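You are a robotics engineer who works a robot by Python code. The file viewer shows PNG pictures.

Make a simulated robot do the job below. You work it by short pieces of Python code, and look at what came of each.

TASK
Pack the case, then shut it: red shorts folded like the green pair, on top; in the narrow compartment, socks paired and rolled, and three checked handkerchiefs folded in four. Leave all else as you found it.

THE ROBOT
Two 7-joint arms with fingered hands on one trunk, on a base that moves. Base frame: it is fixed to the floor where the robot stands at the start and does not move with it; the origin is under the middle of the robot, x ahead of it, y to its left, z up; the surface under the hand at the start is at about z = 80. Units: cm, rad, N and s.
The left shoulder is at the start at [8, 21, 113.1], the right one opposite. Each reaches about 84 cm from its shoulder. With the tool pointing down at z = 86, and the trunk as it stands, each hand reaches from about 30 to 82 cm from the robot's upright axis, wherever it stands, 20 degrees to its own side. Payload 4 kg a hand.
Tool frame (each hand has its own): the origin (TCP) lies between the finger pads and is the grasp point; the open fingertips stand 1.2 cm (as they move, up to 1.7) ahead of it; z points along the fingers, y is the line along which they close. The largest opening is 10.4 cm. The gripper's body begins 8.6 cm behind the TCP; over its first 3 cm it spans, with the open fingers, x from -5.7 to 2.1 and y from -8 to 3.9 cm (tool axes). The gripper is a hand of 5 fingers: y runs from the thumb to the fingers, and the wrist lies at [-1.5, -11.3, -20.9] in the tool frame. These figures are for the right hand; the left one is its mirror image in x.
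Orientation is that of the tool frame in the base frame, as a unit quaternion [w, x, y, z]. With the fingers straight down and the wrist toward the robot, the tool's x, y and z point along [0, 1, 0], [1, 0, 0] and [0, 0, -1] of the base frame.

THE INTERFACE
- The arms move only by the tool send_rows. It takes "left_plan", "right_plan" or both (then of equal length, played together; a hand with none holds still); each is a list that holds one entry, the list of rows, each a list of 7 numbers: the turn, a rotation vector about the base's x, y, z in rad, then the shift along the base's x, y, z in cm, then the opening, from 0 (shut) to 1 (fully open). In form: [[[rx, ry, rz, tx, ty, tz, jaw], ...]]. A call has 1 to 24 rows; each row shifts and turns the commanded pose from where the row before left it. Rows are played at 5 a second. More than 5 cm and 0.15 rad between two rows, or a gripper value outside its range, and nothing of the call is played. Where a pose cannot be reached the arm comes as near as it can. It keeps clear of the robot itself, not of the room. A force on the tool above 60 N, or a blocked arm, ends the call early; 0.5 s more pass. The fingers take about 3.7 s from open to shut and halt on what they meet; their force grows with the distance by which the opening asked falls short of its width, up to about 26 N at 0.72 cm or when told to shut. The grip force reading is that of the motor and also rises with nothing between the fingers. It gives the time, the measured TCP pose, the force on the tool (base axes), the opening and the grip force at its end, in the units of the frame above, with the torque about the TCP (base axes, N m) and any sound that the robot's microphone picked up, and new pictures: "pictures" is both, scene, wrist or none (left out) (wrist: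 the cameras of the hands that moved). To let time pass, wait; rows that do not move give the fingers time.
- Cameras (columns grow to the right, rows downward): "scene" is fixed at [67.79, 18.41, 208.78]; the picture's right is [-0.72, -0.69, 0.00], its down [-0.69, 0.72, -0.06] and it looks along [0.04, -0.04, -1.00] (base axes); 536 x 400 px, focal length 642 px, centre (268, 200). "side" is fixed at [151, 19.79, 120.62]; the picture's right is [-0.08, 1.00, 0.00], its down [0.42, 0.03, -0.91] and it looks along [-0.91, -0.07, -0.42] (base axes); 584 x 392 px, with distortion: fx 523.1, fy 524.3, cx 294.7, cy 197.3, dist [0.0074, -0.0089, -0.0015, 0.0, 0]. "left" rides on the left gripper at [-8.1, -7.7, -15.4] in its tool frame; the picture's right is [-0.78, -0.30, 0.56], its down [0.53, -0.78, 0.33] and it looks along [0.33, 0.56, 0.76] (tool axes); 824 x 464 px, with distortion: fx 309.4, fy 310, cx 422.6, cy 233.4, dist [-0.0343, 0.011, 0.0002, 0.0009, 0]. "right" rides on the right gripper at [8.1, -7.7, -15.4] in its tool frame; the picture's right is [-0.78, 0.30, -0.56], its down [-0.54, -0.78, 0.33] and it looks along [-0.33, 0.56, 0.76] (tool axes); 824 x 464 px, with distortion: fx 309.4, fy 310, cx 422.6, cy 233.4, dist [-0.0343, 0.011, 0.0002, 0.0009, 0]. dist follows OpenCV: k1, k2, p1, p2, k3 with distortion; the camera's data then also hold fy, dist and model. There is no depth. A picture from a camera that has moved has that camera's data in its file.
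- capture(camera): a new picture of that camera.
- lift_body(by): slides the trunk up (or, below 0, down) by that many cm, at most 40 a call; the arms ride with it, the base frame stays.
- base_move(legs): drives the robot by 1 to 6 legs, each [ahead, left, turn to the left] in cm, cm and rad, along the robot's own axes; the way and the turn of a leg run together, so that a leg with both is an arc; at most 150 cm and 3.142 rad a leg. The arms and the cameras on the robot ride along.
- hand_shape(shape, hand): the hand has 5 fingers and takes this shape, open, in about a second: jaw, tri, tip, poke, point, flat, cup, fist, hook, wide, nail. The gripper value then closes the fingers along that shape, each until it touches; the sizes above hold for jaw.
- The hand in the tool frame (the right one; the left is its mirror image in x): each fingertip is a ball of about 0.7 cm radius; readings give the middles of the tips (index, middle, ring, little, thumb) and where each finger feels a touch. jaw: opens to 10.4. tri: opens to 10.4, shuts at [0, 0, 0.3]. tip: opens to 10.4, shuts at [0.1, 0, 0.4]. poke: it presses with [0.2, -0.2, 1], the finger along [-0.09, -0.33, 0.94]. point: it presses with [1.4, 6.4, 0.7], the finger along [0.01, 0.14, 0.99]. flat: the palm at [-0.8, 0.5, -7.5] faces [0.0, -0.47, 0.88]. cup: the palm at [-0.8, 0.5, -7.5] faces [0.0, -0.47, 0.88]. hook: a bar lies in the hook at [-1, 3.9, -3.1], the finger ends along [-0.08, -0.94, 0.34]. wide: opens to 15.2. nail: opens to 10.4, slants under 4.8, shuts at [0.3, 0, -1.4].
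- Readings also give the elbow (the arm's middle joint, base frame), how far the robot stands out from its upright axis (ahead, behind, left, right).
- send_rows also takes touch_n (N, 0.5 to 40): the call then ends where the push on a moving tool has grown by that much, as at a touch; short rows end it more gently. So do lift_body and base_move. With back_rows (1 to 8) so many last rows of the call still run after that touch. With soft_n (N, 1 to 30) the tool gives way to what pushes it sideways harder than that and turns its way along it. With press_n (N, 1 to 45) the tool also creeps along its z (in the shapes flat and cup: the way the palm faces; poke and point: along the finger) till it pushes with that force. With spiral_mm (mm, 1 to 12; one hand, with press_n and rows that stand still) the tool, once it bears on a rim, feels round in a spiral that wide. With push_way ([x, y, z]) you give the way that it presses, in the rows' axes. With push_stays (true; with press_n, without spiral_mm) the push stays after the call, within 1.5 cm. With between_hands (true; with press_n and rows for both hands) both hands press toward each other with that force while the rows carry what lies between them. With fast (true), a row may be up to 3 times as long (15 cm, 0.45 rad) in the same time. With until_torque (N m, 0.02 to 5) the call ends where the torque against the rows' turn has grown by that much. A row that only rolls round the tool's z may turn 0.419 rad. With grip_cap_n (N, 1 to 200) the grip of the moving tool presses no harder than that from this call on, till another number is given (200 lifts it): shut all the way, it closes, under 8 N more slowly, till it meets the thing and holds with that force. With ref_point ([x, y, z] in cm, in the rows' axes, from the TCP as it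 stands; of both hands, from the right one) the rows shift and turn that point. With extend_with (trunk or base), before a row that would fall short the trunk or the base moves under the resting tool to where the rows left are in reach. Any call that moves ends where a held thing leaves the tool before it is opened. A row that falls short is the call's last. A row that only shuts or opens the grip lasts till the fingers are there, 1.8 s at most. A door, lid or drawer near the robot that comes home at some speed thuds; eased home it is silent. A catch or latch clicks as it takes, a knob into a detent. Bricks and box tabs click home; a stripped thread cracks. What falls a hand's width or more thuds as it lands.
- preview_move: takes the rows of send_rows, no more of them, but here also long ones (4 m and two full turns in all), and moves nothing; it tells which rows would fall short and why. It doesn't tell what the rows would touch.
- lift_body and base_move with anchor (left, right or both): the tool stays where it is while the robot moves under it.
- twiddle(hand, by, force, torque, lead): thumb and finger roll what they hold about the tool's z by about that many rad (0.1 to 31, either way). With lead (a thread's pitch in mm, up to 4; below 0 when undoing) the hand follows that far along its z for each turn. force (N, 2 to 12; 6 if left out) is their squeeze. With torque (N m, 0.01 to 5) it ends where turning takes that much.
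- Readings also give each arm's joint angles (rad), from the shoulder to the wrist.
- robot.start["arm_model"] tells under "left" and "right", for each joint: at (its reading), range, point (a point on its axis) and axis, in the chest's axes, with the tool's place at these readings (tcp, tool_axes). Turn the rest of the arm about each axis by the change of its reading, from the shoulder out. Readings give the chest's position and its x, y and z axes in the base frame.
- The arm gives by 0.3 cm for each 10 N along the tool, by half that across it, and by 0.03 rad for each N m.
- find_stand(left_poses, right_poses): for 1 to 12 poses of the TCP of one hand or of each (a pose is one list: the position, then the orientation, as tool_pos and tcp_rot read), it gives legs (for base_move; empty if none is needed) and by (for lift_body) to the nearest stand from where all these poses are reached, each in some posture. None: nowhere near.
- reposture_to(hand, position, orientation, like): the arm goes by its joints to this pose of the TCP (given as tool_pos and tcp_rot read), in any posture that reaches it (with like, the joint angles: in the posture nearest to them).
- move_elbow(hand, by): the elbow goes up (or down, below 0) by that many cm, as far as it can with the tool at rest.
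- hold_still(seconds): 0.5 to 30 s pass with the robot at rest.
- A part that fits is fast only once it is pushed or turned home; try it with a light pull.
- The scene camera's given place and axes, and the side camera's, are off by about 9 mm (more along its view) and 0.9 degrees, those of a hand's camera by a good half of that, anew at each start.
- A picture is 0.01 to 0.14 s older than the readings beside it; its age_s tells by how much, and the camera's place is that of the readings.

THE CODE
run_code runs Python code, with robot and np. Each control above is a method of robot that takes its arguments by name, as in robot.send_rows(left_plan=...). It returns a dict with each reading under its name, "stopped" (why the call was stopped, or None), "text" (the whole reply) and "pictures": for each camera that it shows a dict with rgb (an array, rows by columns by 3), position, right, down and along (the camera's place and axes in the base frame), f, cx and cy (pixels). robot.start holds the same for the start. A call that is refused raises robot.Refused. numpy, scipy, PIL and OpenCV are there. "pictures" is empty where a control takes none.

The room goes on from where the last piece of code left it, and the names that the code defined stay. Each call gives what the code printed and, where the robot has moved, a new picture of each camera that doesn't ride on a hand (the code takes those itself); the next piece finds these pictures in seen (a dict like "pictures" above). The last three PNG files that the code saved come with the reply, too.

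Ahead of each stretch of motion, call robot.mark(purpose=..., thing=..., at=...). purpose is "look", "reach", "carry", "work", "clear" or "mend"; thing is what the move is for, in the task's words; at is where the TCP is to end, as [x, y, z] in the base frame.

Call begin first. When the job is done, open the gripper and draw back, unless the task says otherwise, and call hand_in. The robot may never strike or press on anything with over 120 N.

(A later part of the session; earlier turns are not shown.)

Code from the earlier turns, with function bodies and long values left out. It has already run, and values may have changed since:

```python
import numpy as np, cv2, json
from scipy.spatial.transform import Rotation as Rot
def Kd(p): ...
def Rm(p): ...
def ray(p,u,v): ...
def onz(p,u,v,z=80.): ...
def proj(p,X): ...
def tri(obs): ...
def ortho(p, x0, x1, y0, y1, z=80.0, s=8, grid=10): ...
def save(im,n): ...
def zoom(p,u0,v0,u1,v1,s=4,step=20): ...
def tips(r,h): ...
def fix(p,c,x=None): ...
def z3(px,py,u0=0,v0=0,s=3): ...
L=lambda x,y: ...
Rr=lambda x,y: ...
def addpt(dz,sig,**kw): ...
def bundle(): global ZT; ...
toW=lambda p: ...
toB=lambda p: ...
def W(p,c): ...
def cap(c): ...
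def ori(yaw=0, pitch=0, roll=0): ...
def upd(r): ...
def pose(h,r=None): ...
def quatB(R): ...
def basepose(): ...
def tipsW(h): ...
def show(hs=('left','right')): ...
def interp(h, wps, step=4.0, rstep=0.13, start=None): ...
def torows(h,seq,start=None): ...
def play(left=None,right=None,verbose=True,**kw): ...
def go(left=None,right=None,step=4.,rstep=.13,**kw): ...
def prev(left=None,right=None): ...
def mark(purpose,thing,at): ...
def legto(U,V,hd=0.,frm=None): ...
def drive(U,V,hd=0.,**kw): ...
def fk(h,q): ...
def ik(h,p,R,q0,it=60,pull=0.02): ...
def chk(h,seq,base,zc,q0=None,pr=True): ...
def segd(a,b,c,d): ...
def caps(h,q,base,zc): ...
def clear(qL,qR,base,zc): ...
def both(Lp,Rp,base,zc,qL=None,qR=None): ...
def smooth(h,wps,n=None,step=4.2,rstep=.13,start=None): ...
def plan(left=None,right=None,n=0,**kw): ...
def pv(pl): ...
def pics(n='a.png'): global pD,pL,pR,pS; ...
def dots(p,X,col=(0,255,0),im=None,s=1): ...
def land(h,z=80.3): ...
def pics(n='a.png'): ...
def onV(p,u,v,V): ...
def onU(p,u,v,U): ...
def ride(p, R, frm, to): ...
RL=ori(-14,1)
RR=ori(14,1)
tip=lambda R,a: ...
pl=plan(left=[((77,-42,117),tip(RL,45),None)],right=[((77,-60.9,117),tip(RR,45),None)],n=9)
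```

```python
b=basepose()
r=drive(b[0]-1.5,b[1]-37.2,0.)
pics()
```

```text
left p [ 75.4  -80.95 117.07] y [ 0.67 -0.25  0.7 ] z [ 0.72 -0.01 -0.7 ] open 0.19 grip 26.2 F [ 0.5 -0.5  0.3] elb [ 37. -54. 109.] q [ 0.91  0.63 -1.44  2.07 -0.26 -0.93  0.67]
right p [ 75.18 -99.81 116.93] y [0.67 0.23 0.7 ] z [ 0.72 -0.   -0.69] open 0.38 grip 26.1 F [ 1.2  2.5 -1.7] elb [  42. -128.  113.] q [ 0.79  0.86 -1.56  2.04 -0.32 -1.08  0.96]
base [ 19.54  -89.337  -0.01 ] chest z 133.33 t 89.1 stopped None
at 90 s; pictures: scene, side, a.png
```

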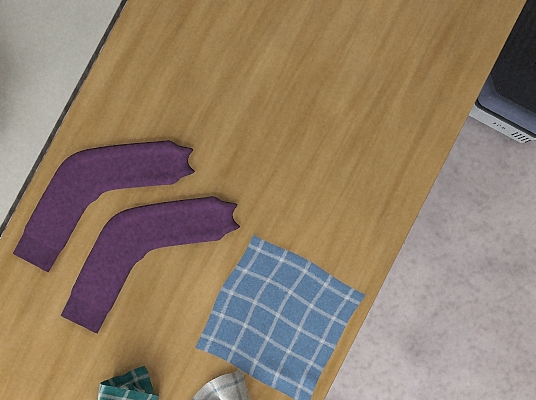

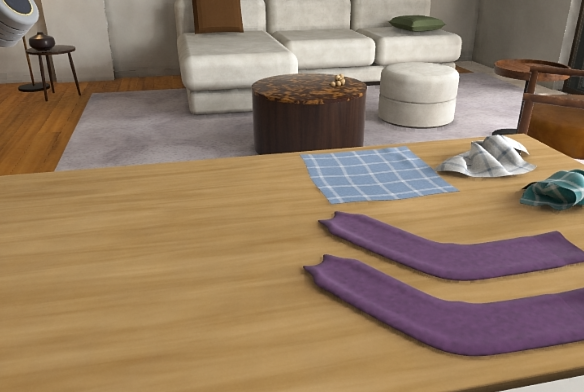

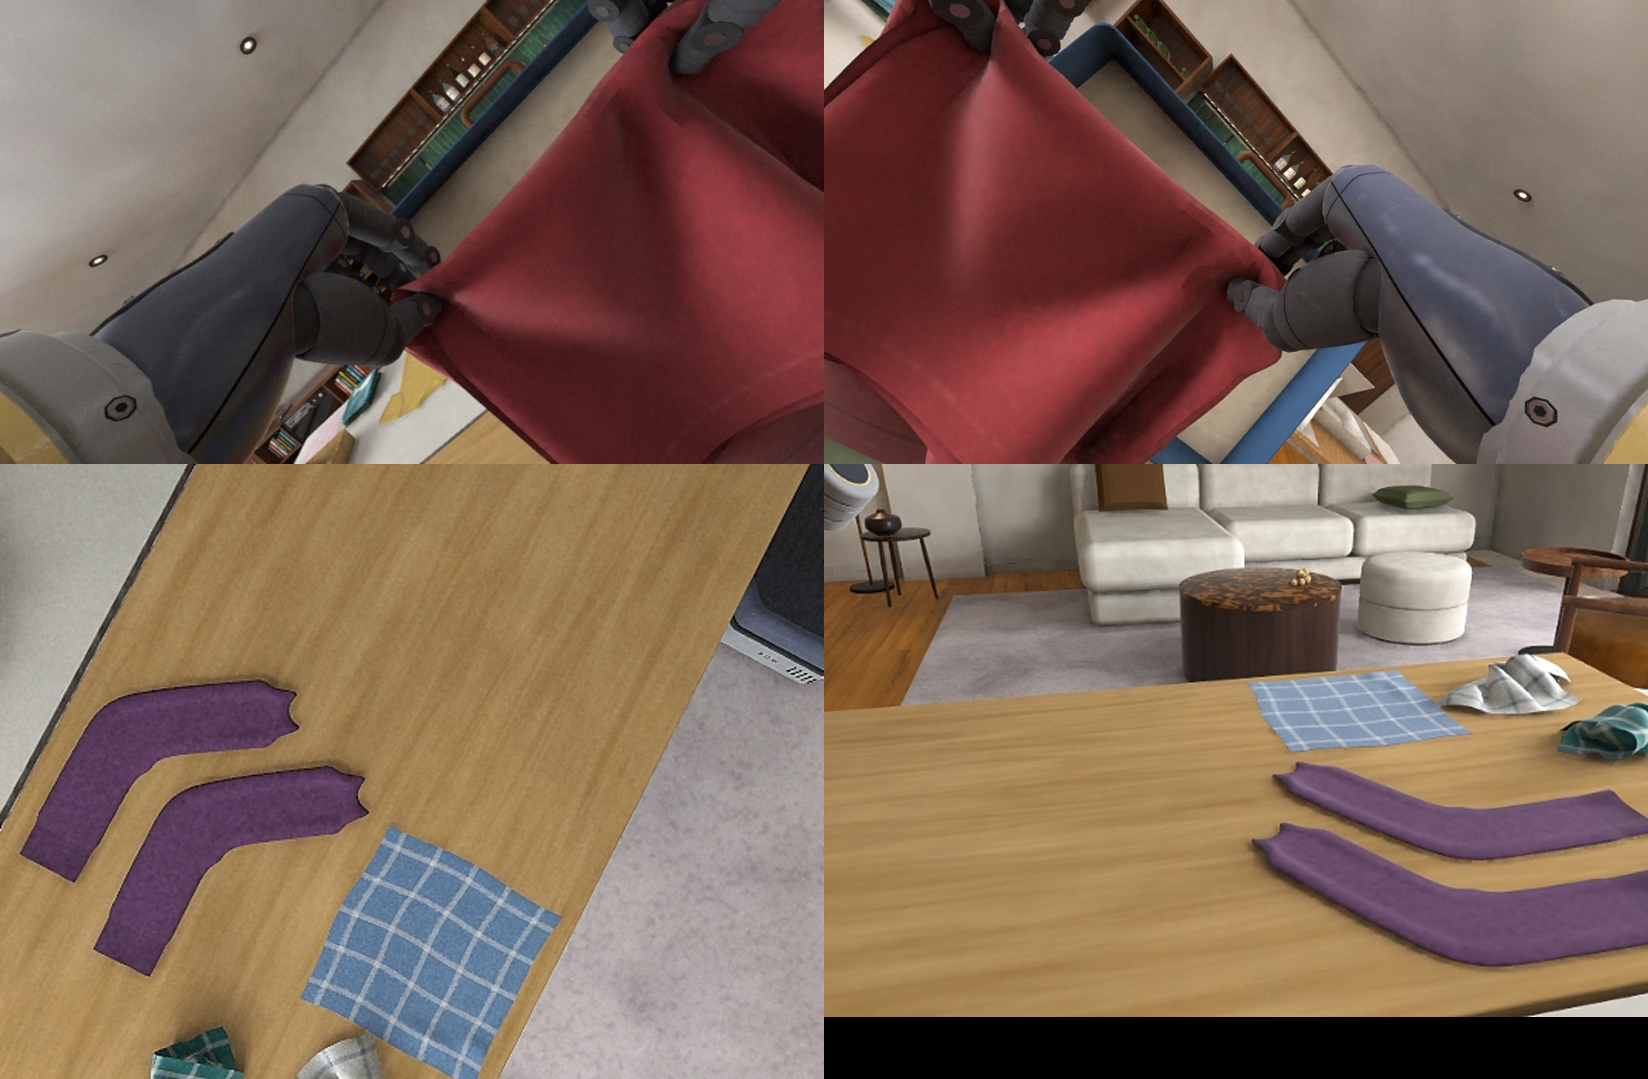

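```python
def two(U,z,a,dv=0): return ((U,-79.2+dv,z),tip(RL,a),None),((U,-98.1+dv,z),tip(RR,a),None)
w=[two(82,114,38),two(82.5,108.5,33),two(81,103,30),two(81,99.5,28)]
pl=plan(left=[a for a,b in w],right=[b for a,b in w],n=14)
pv(pl)
r=play(**pl);pics()
```

```text
14 rows: every row is in reach
left fingertips at the last pose, as now bent (base frame): [[101.2, -53.6, 99.4], [101.1, -51.2, 99.7], [100.2, -49.5, 99.9], [99.7, -48.2, 101.3], [100.0, -52.6, 99.2]]
right fingertips at the last pose, as now bent (base frame): [[106.9, -69.4, 99.8], [107.1, -70.7, 99.7], [107.4, -72.5, 100.0], [107.6, -73.9, 101.5], [105.3, -70.1, 99.3]]
| left joints allow a turn about the tool's z of: [5.76, -2.967] | right joints allow a turn about the tool's z of: [2.793, -5.934]
left p [ 80.84 -78.85  99.47] y [ 0.85 -0.24  0.47] z [ 0.49 -0.   -0.87] open 0.19 grip 26.0 F [ 0.6 -1.6  1.4] elb [ 37. -55. 108.] q [ 0.85  0.6  -1.44  1.58 -0.11 -0.67  0.69]
right p [ 80.95 -97.73  99.56] y [0.85 0.24 0.47] z [ 0.49  0.   -0.87] open 0.38 grip 26.2 F [ 0.5  1.1 -1.3] elb [  43. -125.  112.] q [ 0.62  0.79 -1.55  1.52 -0.21 -0.82  1.03]
base [ 19.544 -89.359  -0.01 ] chest z 133.36 t 94.3 stopped None
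at 95 s; pictures: scene, side, a.png
```

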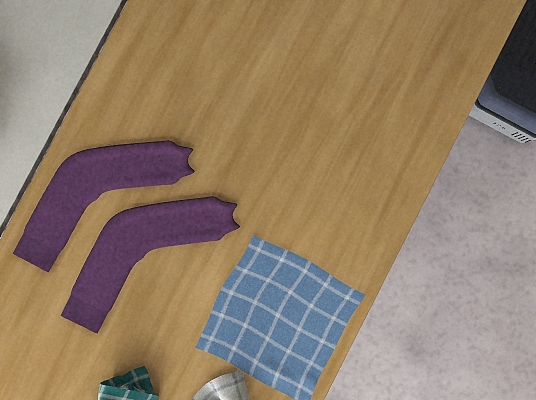

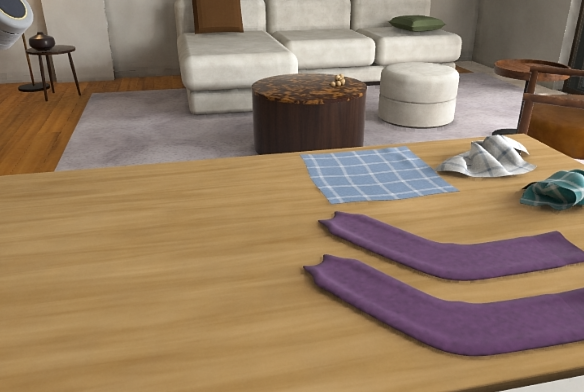

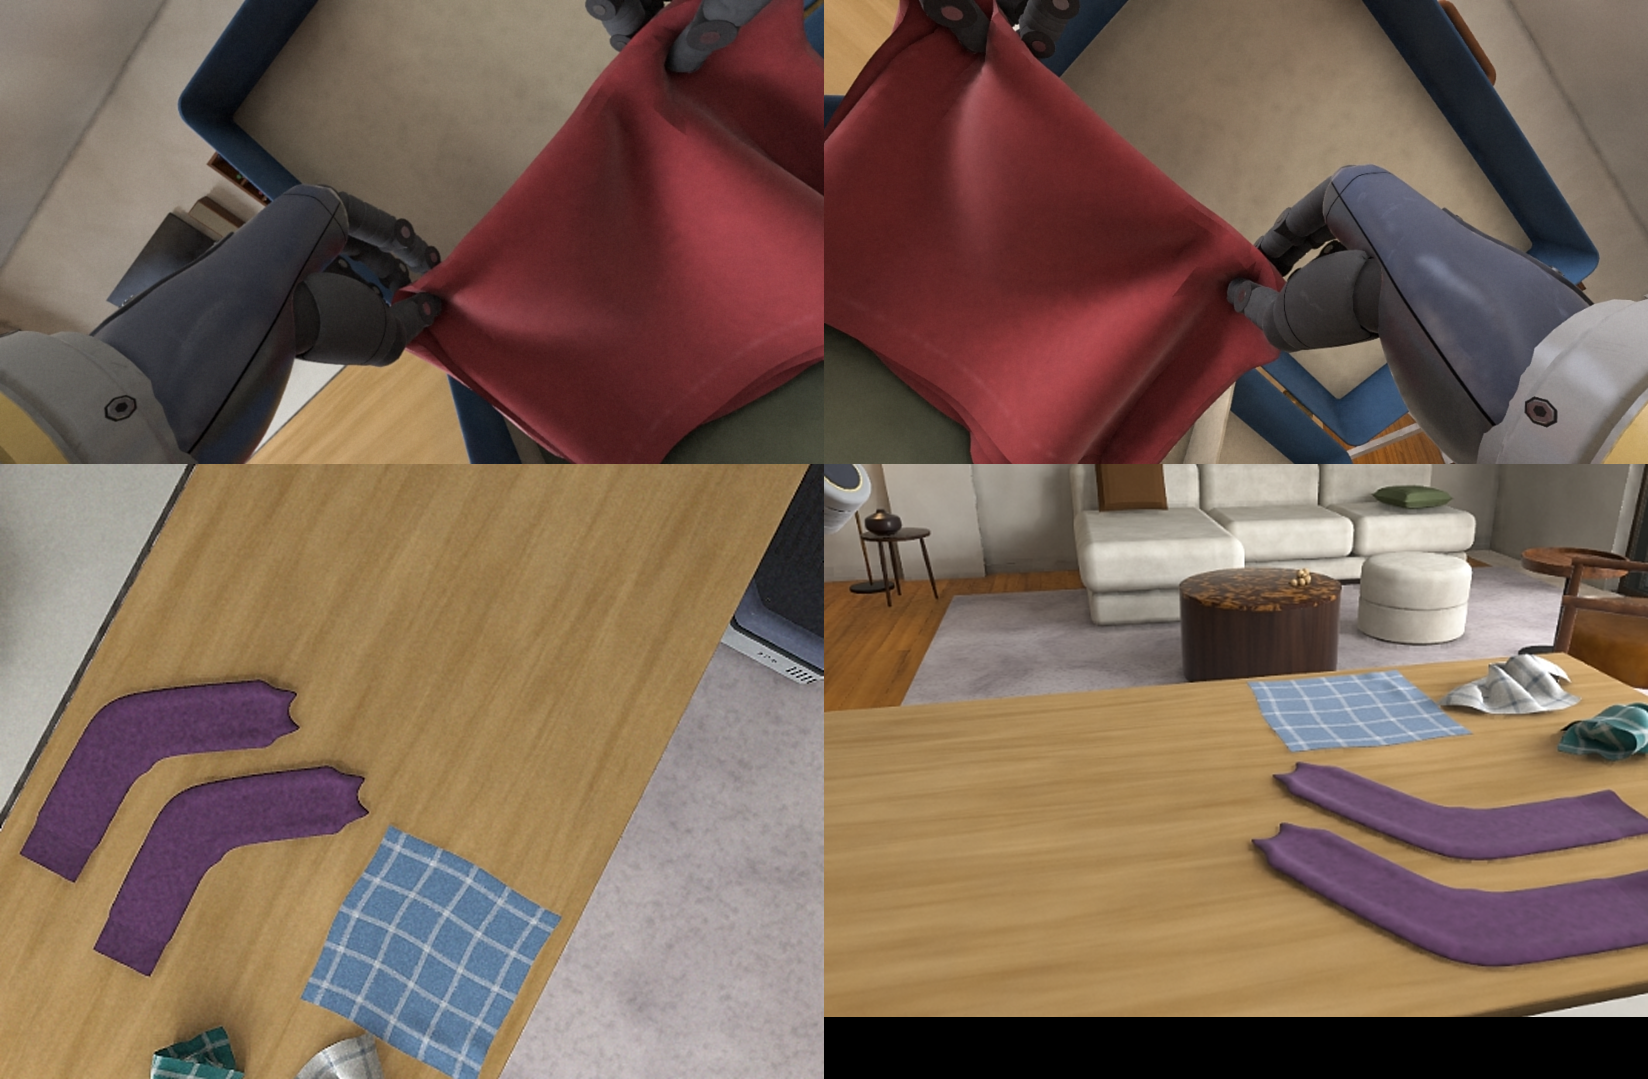

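```python
save(np.hstack([ortho(pL,55,100,-115,-65,z=82.5,s=14,grid=5),ortho(pR,55,100,-115,-65,z=82.5,s=14,grid=5)]),'a.png')
```

```text
at 95 s; pictures: a.png
```

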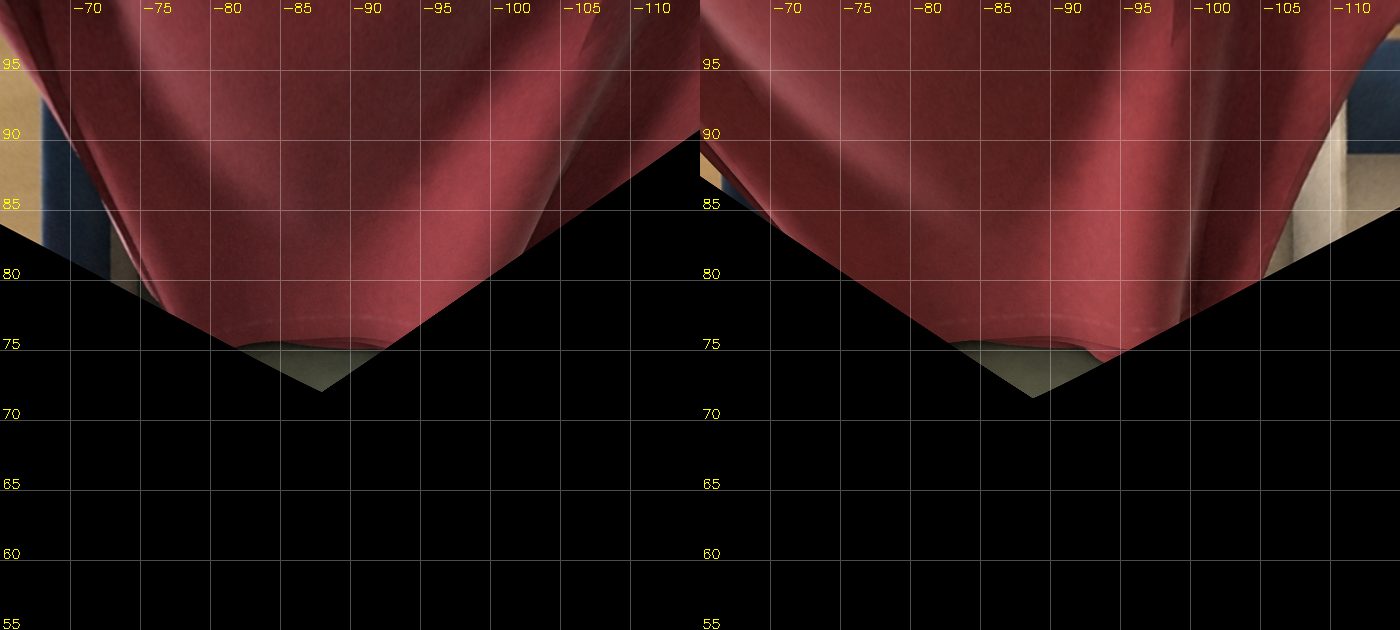

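```python
w=[two(80.7,98,26),two(76,97.8,20),two(71,97.3,14)]
pl=plan(left=[a for a,b in w],right=[b for a,b in w],n=10)
r=play(**pl);pics()
save(np.hstack([ortho(pL,55,100,-115,-65,z=81.5,s=14,grid=5),ortho(pR,55,100,-115,-65,z=81.5,s=14,grid=5)]),'b.png')
```

```text
| left joints allow a turn about the tool's z of: [3.84, -1.745] | right joints allow a turn about the tool's z of: [1.571, -1.047]
left p [ 71.04 -79.24  97.41] y [ 0.94 -0.24  0.25] z [ 0.26 -0.01 -0.97] open 0.19 grip 26.3 F [ 1.8 -0.3  0.3] elb [ 34. -53. 108.] q [ 1.09  0.56 -1.67  1.84  0.08 -0.96  0.57]
right p [ 70.91 -98.11  97.32] y [0.94 0.24 0.25] z [ 0.26  0.01 -0.97] open 0.36 grip 25.6 F [ 0.   1.  -0.1] elb [  40. -127.  111.] q [ 0.8   0.75 -1.71  1.79  0.02 -1.06  0.92]
base [ 19.544 -89.359  -0.01 ] chest z 133.31 t 97.1 stopped None
at 97 s; pictures: scene, side, a.png, b.png
```

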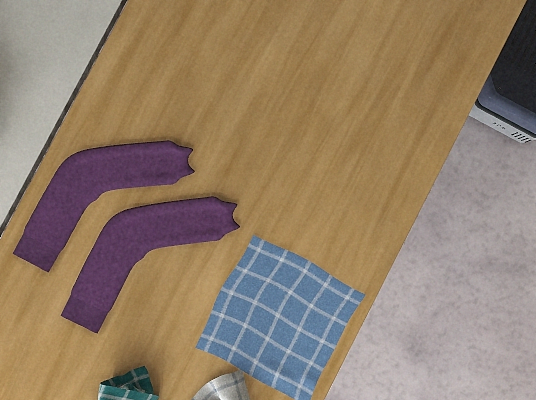

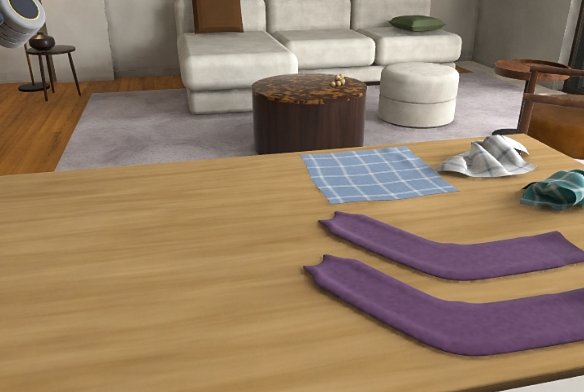

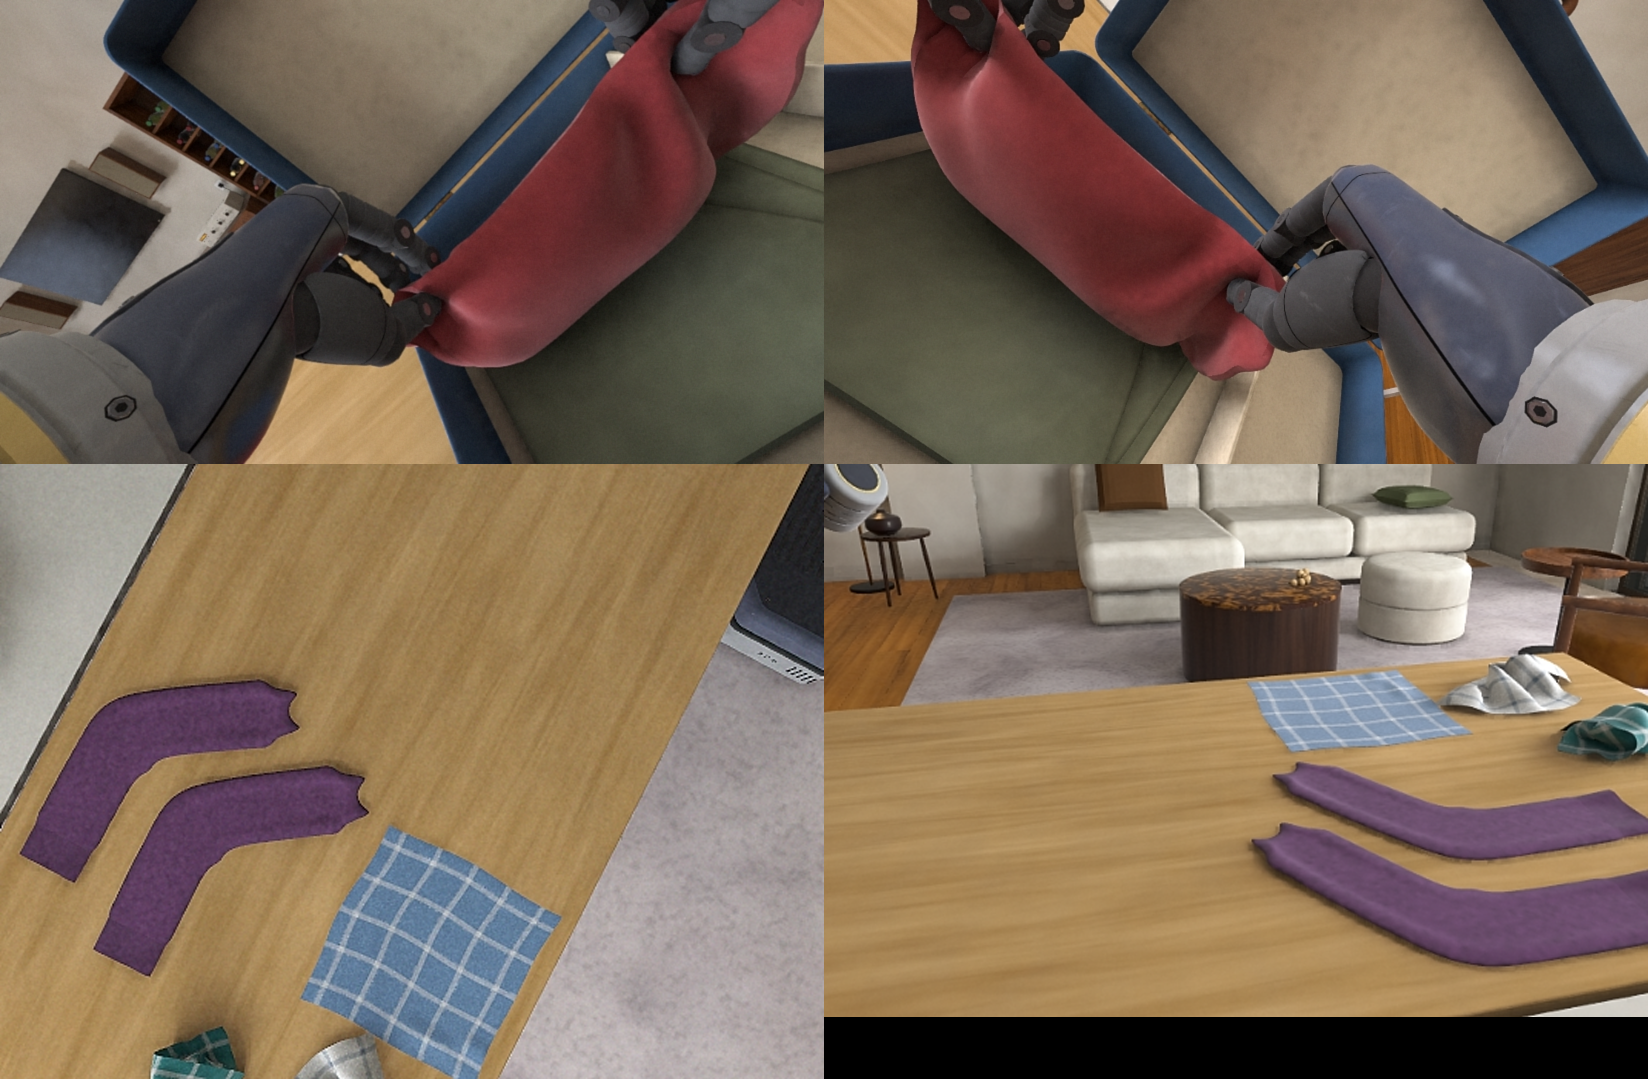

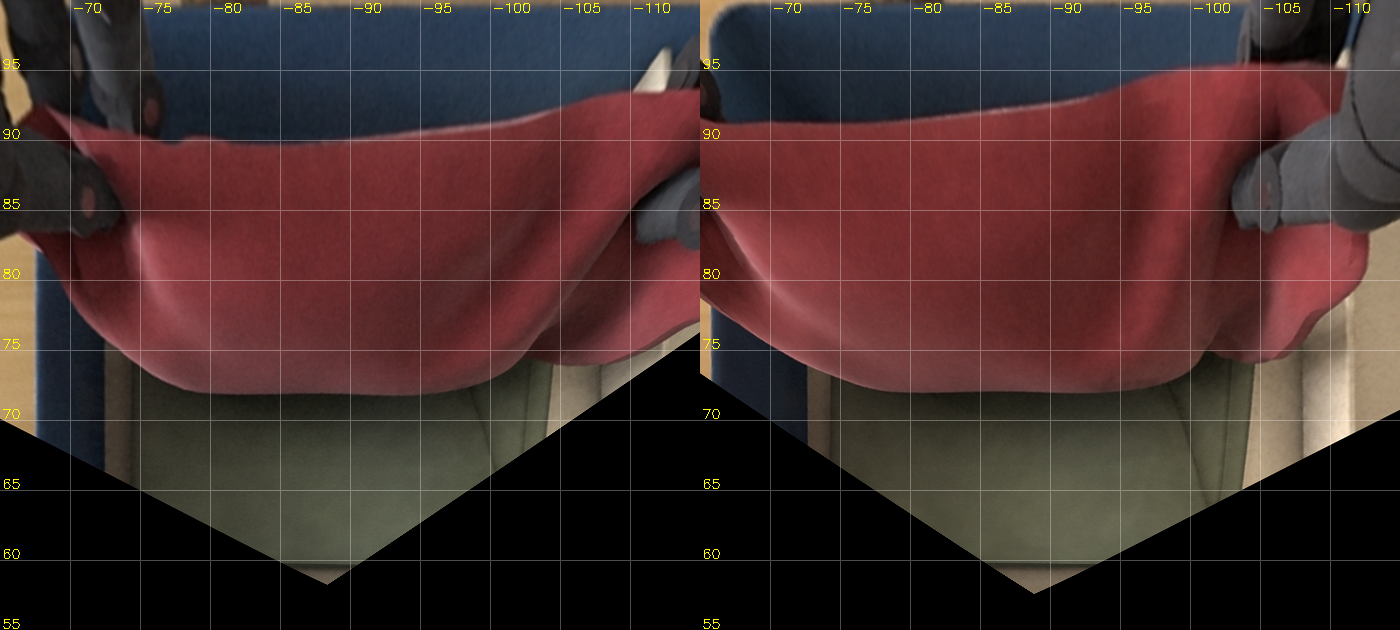

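```python
w=[two(66,94.5,12),two(62,90,10),two(60,85.3,10)]
pl=plan(left=[a for a,b in w],right=[b for a,b in w],n=12)
pv(pl)
r=play(**pl);pics()
save(np.hstack([ortho(pL,50,100,-115,-65,z=82.5,s=14,grid=5),ortho(pR,50,100,-115,-65,z=82.5,s=14,grid=5)]),'b.png')
```

```text
12 rows: every row is in reach
left fingertips at the last pose, as now bent (base frame): [[81.3, -59.9, 84.9], [81.1, -57.5, 85.0], [80.4, -55.8, 85.4], [80.3, -54.3, 86.7], [80.0, -58.9, 85.0]]
right fingertips at the last pose, as now bent (base frame): [[87.0, -75.8, 85.0], [87.2, -77.1, 85.1], [87.5, -78.9, 85.5], [88.2, -80.1, 86.8], [85.2, -76.5, 85.1]]
| left joints allow a turn about the tool's z of: [5.585, -2.443] | right joints allow a turn about the tool's z of: [2.443, -5.76]
left p [ 59.92 -79.12  85.3 ] y [ 0.95 -0.24  0.19] z [ 0.19 -0.   -0.98] open 0.17 grip 25.8 F [ 0.2 -0.6  3.4] elb [ 27. -50. 109.] q [ 1.55  0.6  -2.43  1.77 -0.35 -0.74  1.04]
right p [ 60.01 -98.11  85.33] y [0.95 0.24 0.19] z [ 0.19  0.   -0.98] open 0.36 grip 25.8 F [-1.   1.6  2. ] elb [  32. -127.  109.] q [ 1.21  0.57 -2.31  1.74 -0.38 -0.93  1.18]
base [ 19.544 -89.359  -0.01 ] chest z 133.37 t 100.1 stopped None
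at 100 s; pictures: scene, side, a.png, b.png
```

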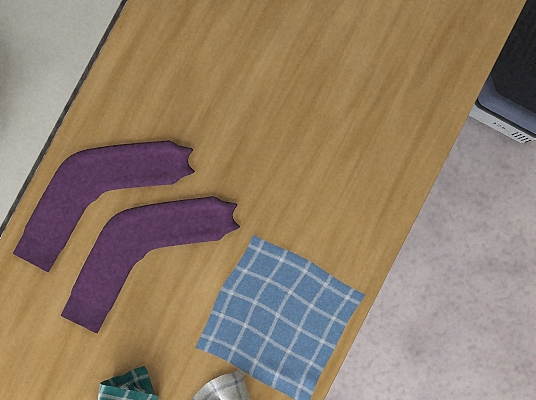

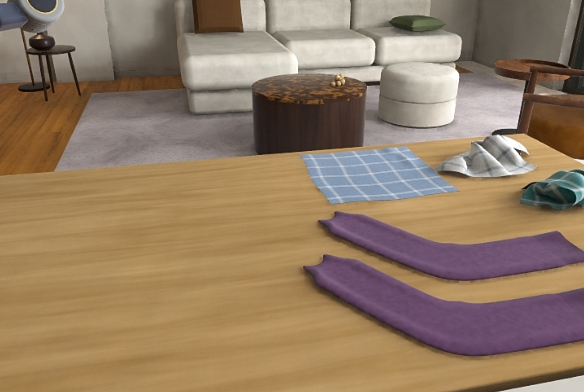

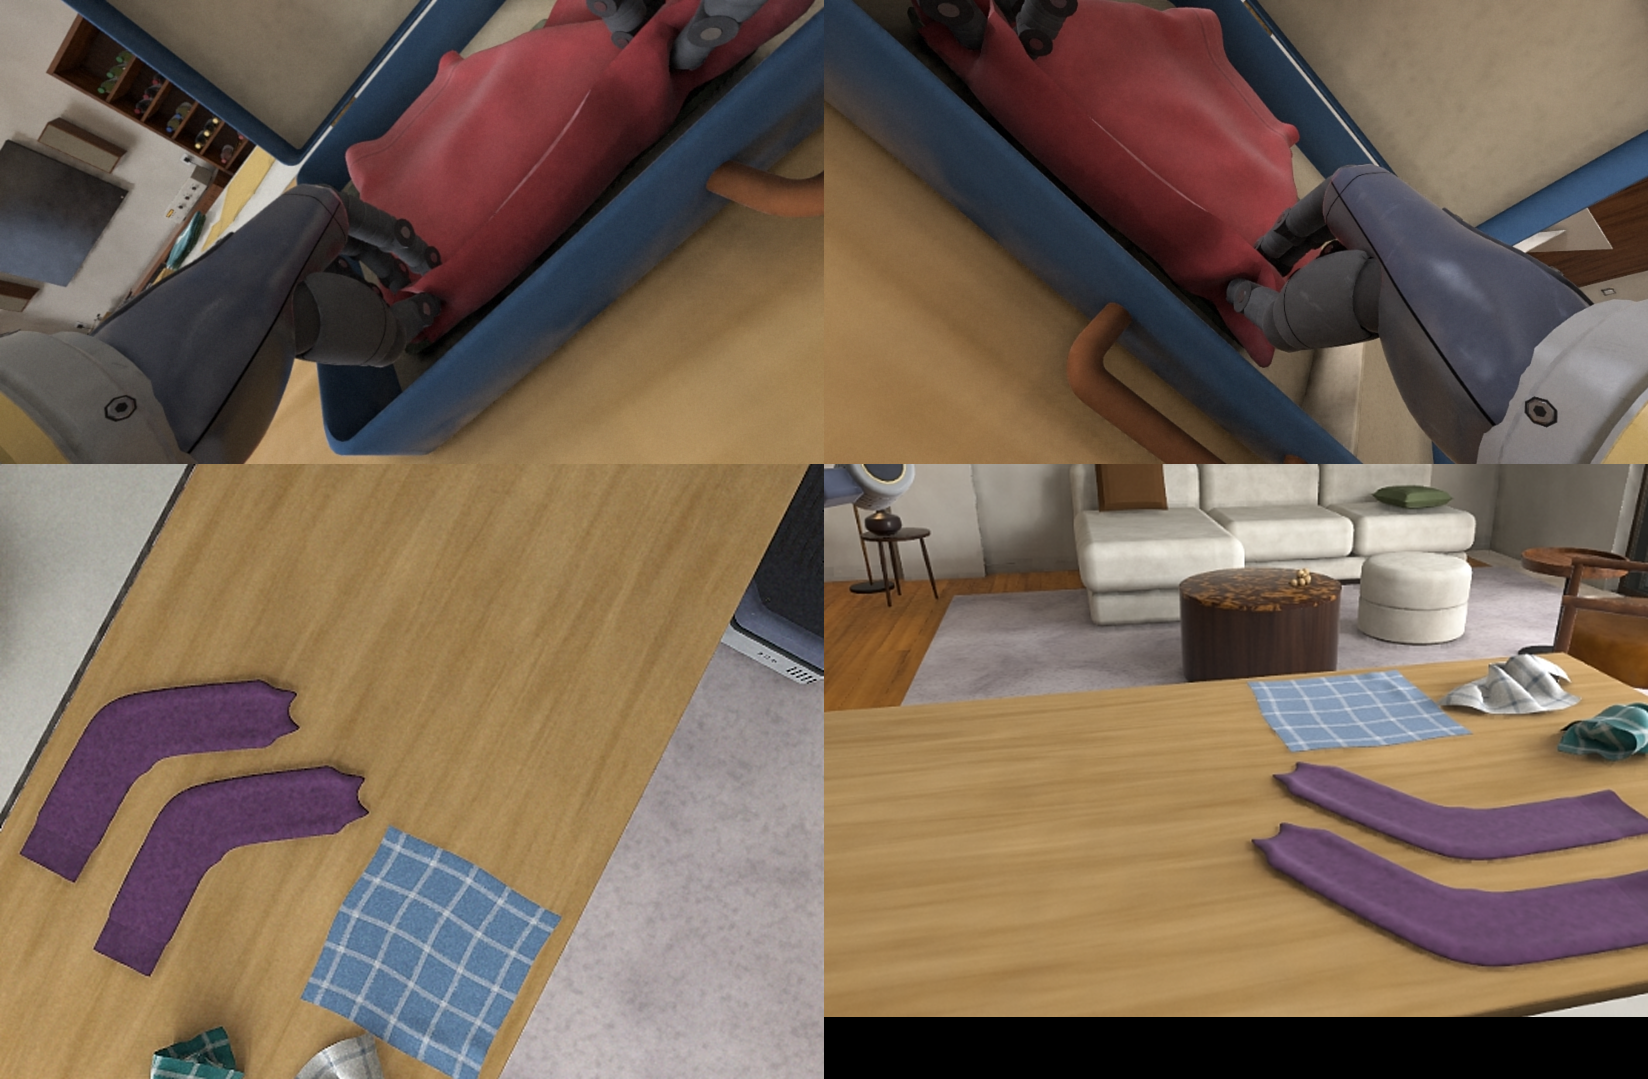

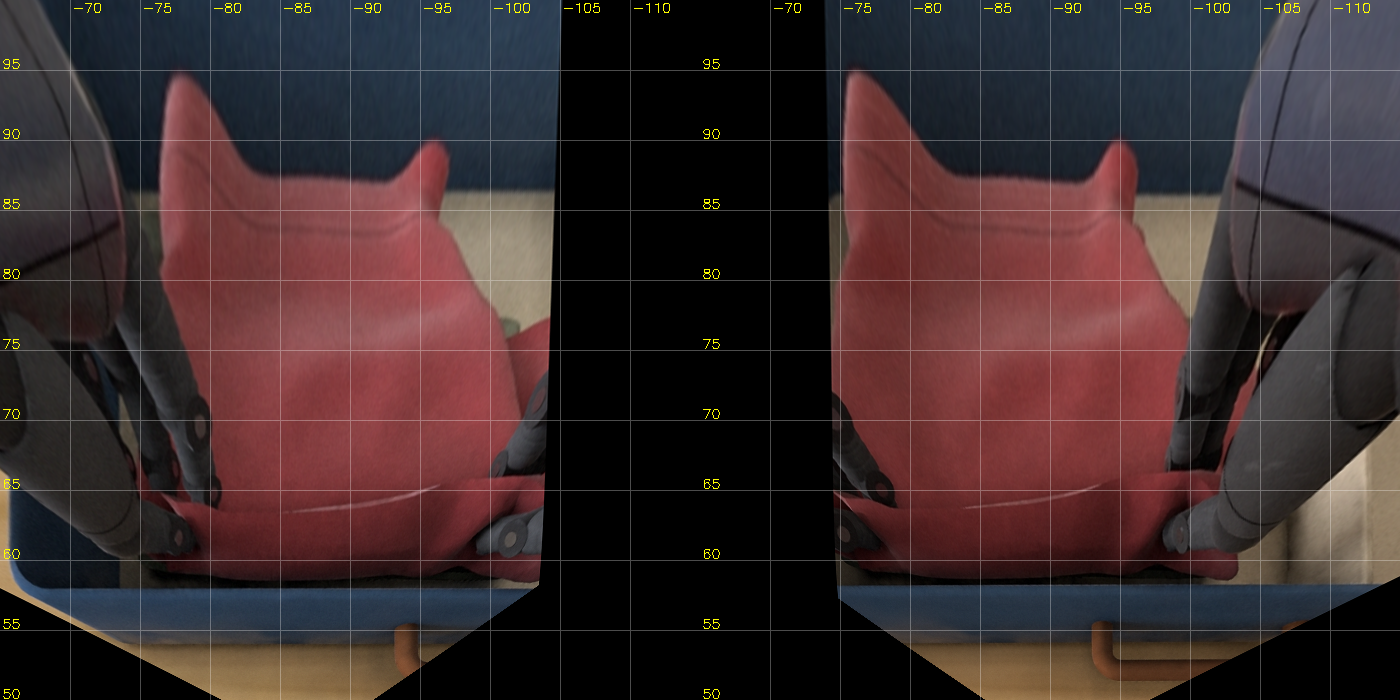

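```python
mark('clear','red shorts',(60,-100,102))
r=go(left=[((60.4,-79.2,85.6),None,.25,5),((60.4,-79,90),None,.3,3),((59,-76,100),ori(-10),.45,4)],right=[((60.4,-98.1,85.6),None,.25,5),((60.4,-98.3,90),None,.3,3),((59,-100,100),ori(10),.45,4)])
pics()
save(np.hstack([ortho(pL,50,100,-115,-65,z=83,s=14,grid=5),ortho(pR,50,100,-115,-65,z=83,s=14,grid=5)]),'b.png')
```

```text
| left joints allow a turn about the tool's z of: [4.014, -0.873] | right joints allow a turn about the tool's z of: [0.698, -4.014]
left p [ 59.14 -76.09  99.9 ] y [ 0.98 -0.18  0.  ] z [ 0.   -0.01 -1.  ] open 4.61 grip 0.0 F [1.  0.1 1.2] elb [ 30. -49. 110.] q [ 1.38  0.69 -1.89  2.19  0.3  -1.33  0.65]
right p [  59.09 -100.     99.95] y [ 0.98  0.18 -0.  ] z [-0.01  0.01 -1.  ] open 4.49 grip 0.1 F [ 0.9  1.4 -3.5] elb [  37. -128.  111.] q [ 0.95  0.72 -1.77  2.13  0.22 -1.48  0.9 ]
base [ 19.544 -89.359  -0.01 ] chest z 133.31 t 104.0 stopped None
at 104 s; pictures: scene, side, a.png, b.png
```

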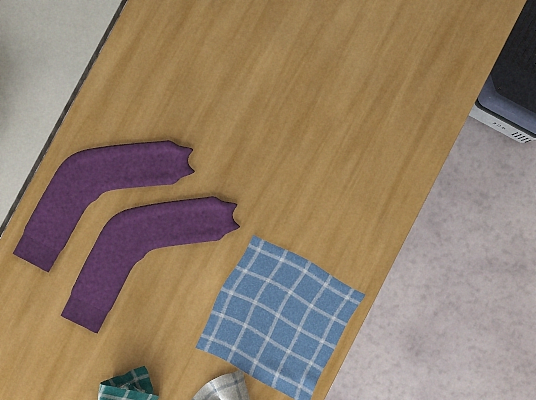

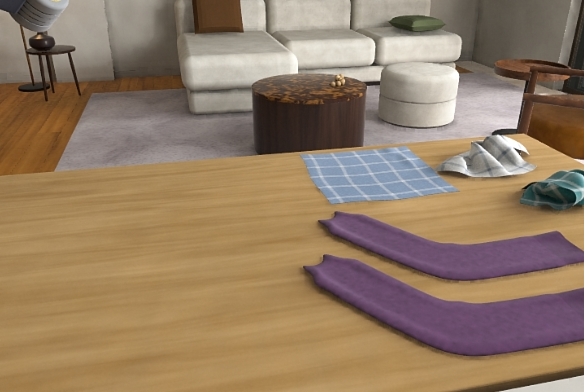

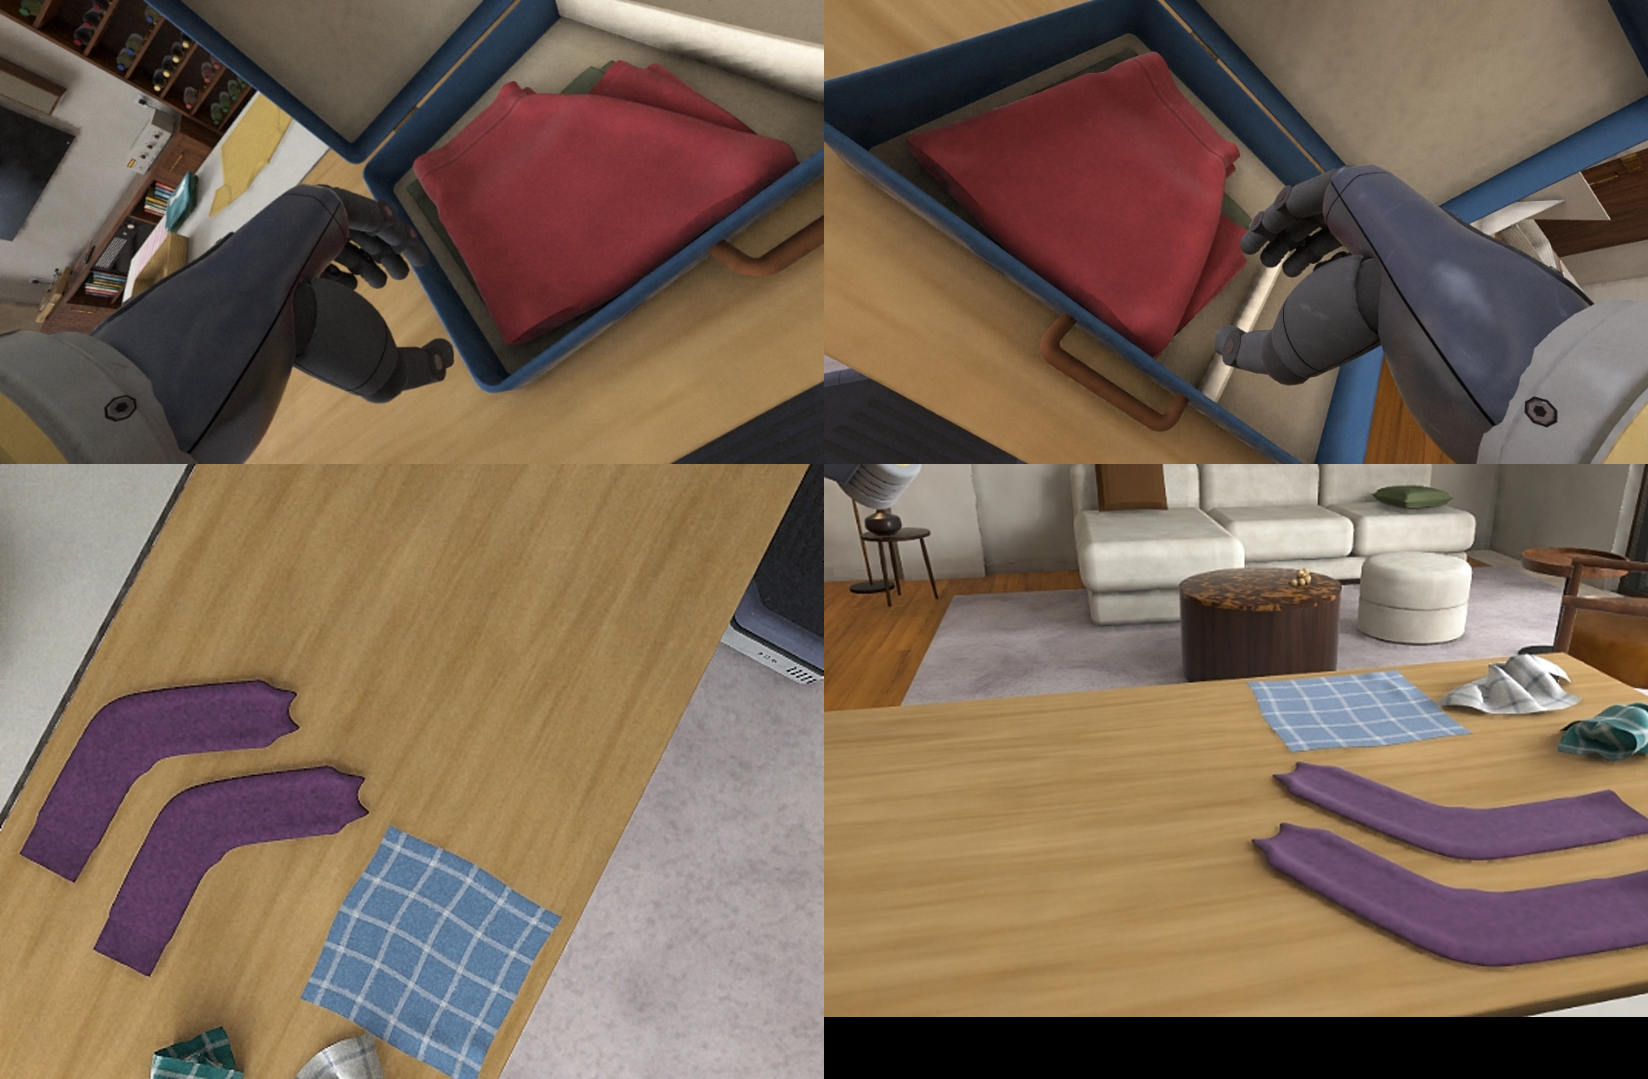

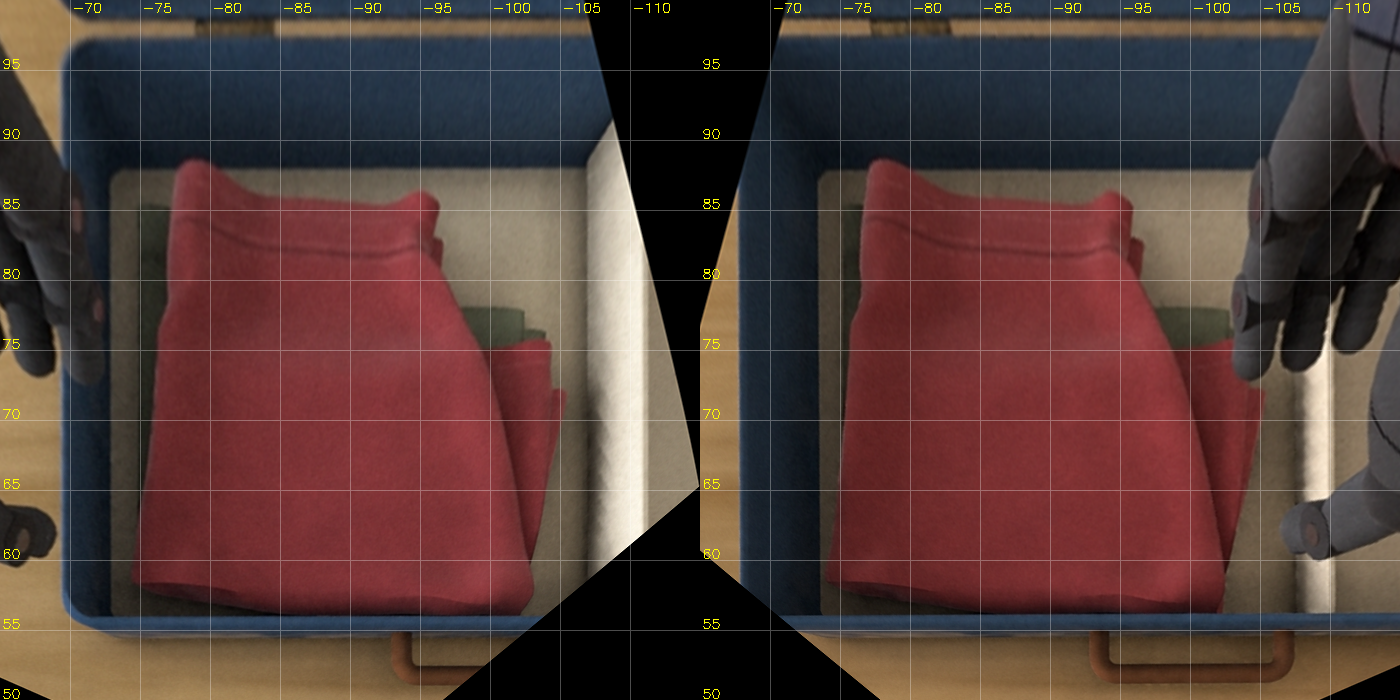

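```python
o=ortho(pS,68,118,-16,38,z=80.6,s=20,grid=0)
hsv=o.astype(int);m=((hsv[...,2]>hsv[...,1]+8)&(hsv[...,0]>hsv[...,1]+5)).astype(np.uint8)
n,lab,stt,cen=cv2.connectedComponentsWithStats(m)
socks=[]
for i in range(1,n):
    if stt[i,4]>30000:
        r_,c_=np.nonzero(lab==i);X=np.stack([118-(r_+.5)/20,38-(c_+.5)/20],1);w_,v_=np.linalg.eigh(np.cov(X.T))
        print(X.mean(0).round(2),np.degrees(np.arctan(v_[0,1]/v_[1,1])).round(1),len(X)/400)
save(ortho(pS,68,118,-16,38,z=80.6,s=20,grid=5),'a.png')
for base in[(30,12,-.17),(31,10,-.1),(32,8,0)]:
    a,qs=both(((108,20.5,81.3),ori(-8)),((94.7,-4.2,81.3),ori(-42)),base,113.3)
    b,_=both(((94,26.6,82),ori(-8)),((80.8,2,82),ori(-42)),base,113.3,*qs);print(base,a,b)
```

```text
[103.23   6.38] 29.4 345.27
[89.76 12.45] 27.4 345.1575
(30, 12, -0.17) [  0.     0.44 102.11   0.     0.57  99.28   3.17] [ 0.    0.79 94.62  0.    0.18 96.98  3.03]
(31, 10, -0.1) [  0.     0.42 102.31   0.     0.48  98.13   3.17] [ 0.    0.8  94.8   0.    0.12 97.65  3.03]
(32, 8, 0) [  0.     0.3  103.28   0.     0.38  96.81   3.17] [  0.     0.83  95.25   0.     0.22 106.11   3.03]
at 104 s; pictures: a.png
```

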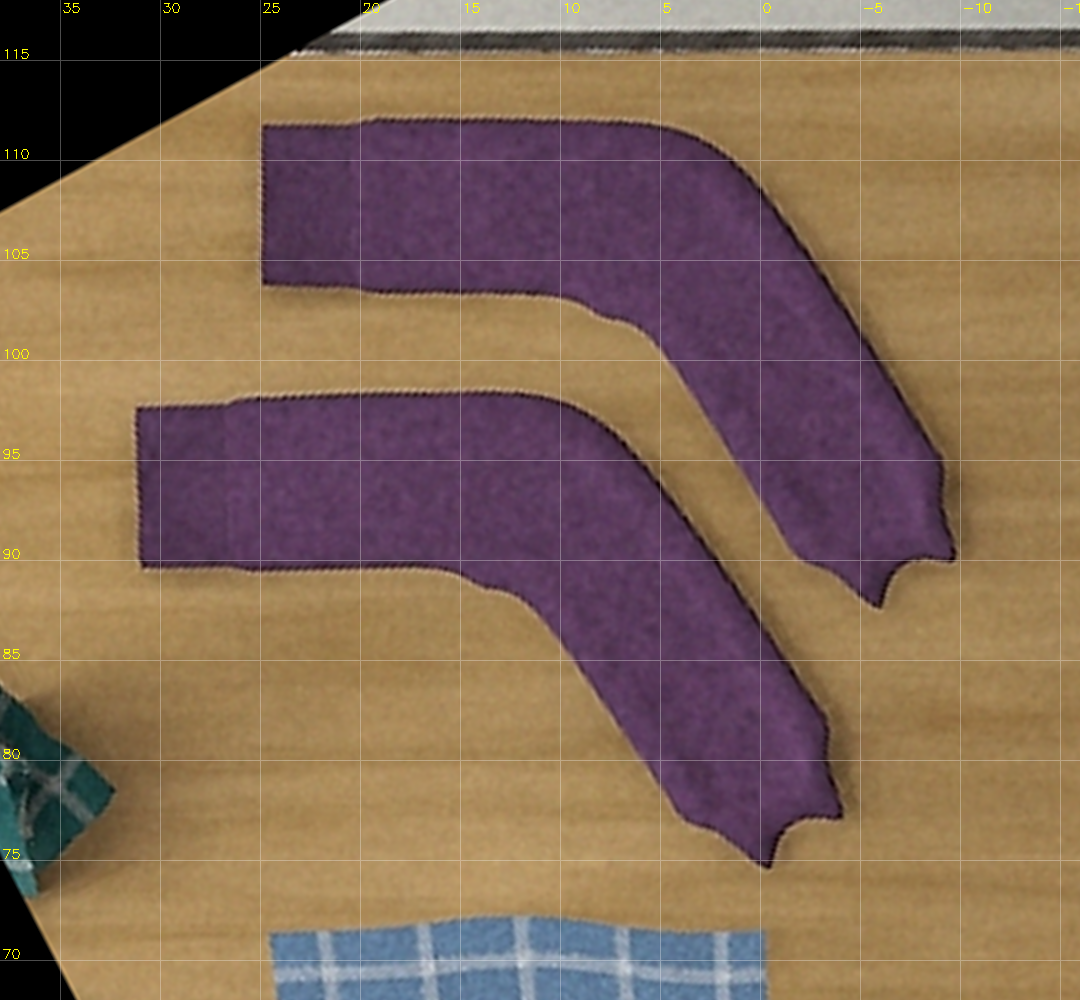

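```python
mark('reach','socks, the far one',(94.6,-4,81.3))
r=upd(robot.base_move(legs=[legto(19.5,-40,0.),legto(30,11,-.14,frm=(19.5,-40,0.))]));show()
RL=ori(-7,1);RR=ori(-42,1)
pl=plan(left=[((107.6,20.5,106),RL,.54)],right=[((94.6,-4,106),RR,.54)])
pv(pl)
```

```text
left p [70.81 18.73 99.85] y [ 0.95 -0.3   0.  ] z [ 0. -0. -1.] open 4.61 grip 0.1 F [-1.3  0.4 -0.6] elb [ 46.  48. 110.] q [ 1.31  0.66 -1.87  2.18  0.26 -1.37  0.68]
right p [67.77 -4.97 99.98] y [ 1.    0.05 -0.01] z [-0.01  0.   -1.  ] open 4.49 grip 0.1 F [-0.7  0.7 -1. ] elb [ 41. -31. 111.] q [ 1.03  0.73 -1.8   2.14  0.25 -1.43  0.87]
base [29.571 10.105 -0.136] chest z 133.51 t 110.2 stopped None
9 rows: every row is in reach
left fingertips at the last pose, as now bent (base frame): [[100.2, 50.3, 105.7], [99.9, 52.0, 105.7], [99.7, 53.7, 106.1], [99.6, 55.2, 107.3], [94.1, 49.9, 105.7]]
right fingertips at the last pose, as now bent (base frame): [[94.6, 22.4, 105.6], [94.0, 20.8, 105.6], [93.3, 19.3, 106.0], [92.8, 17.8, 107.2], [88.8, 24.4, 105.6]]
at 110 s; pictures: scene, side
```

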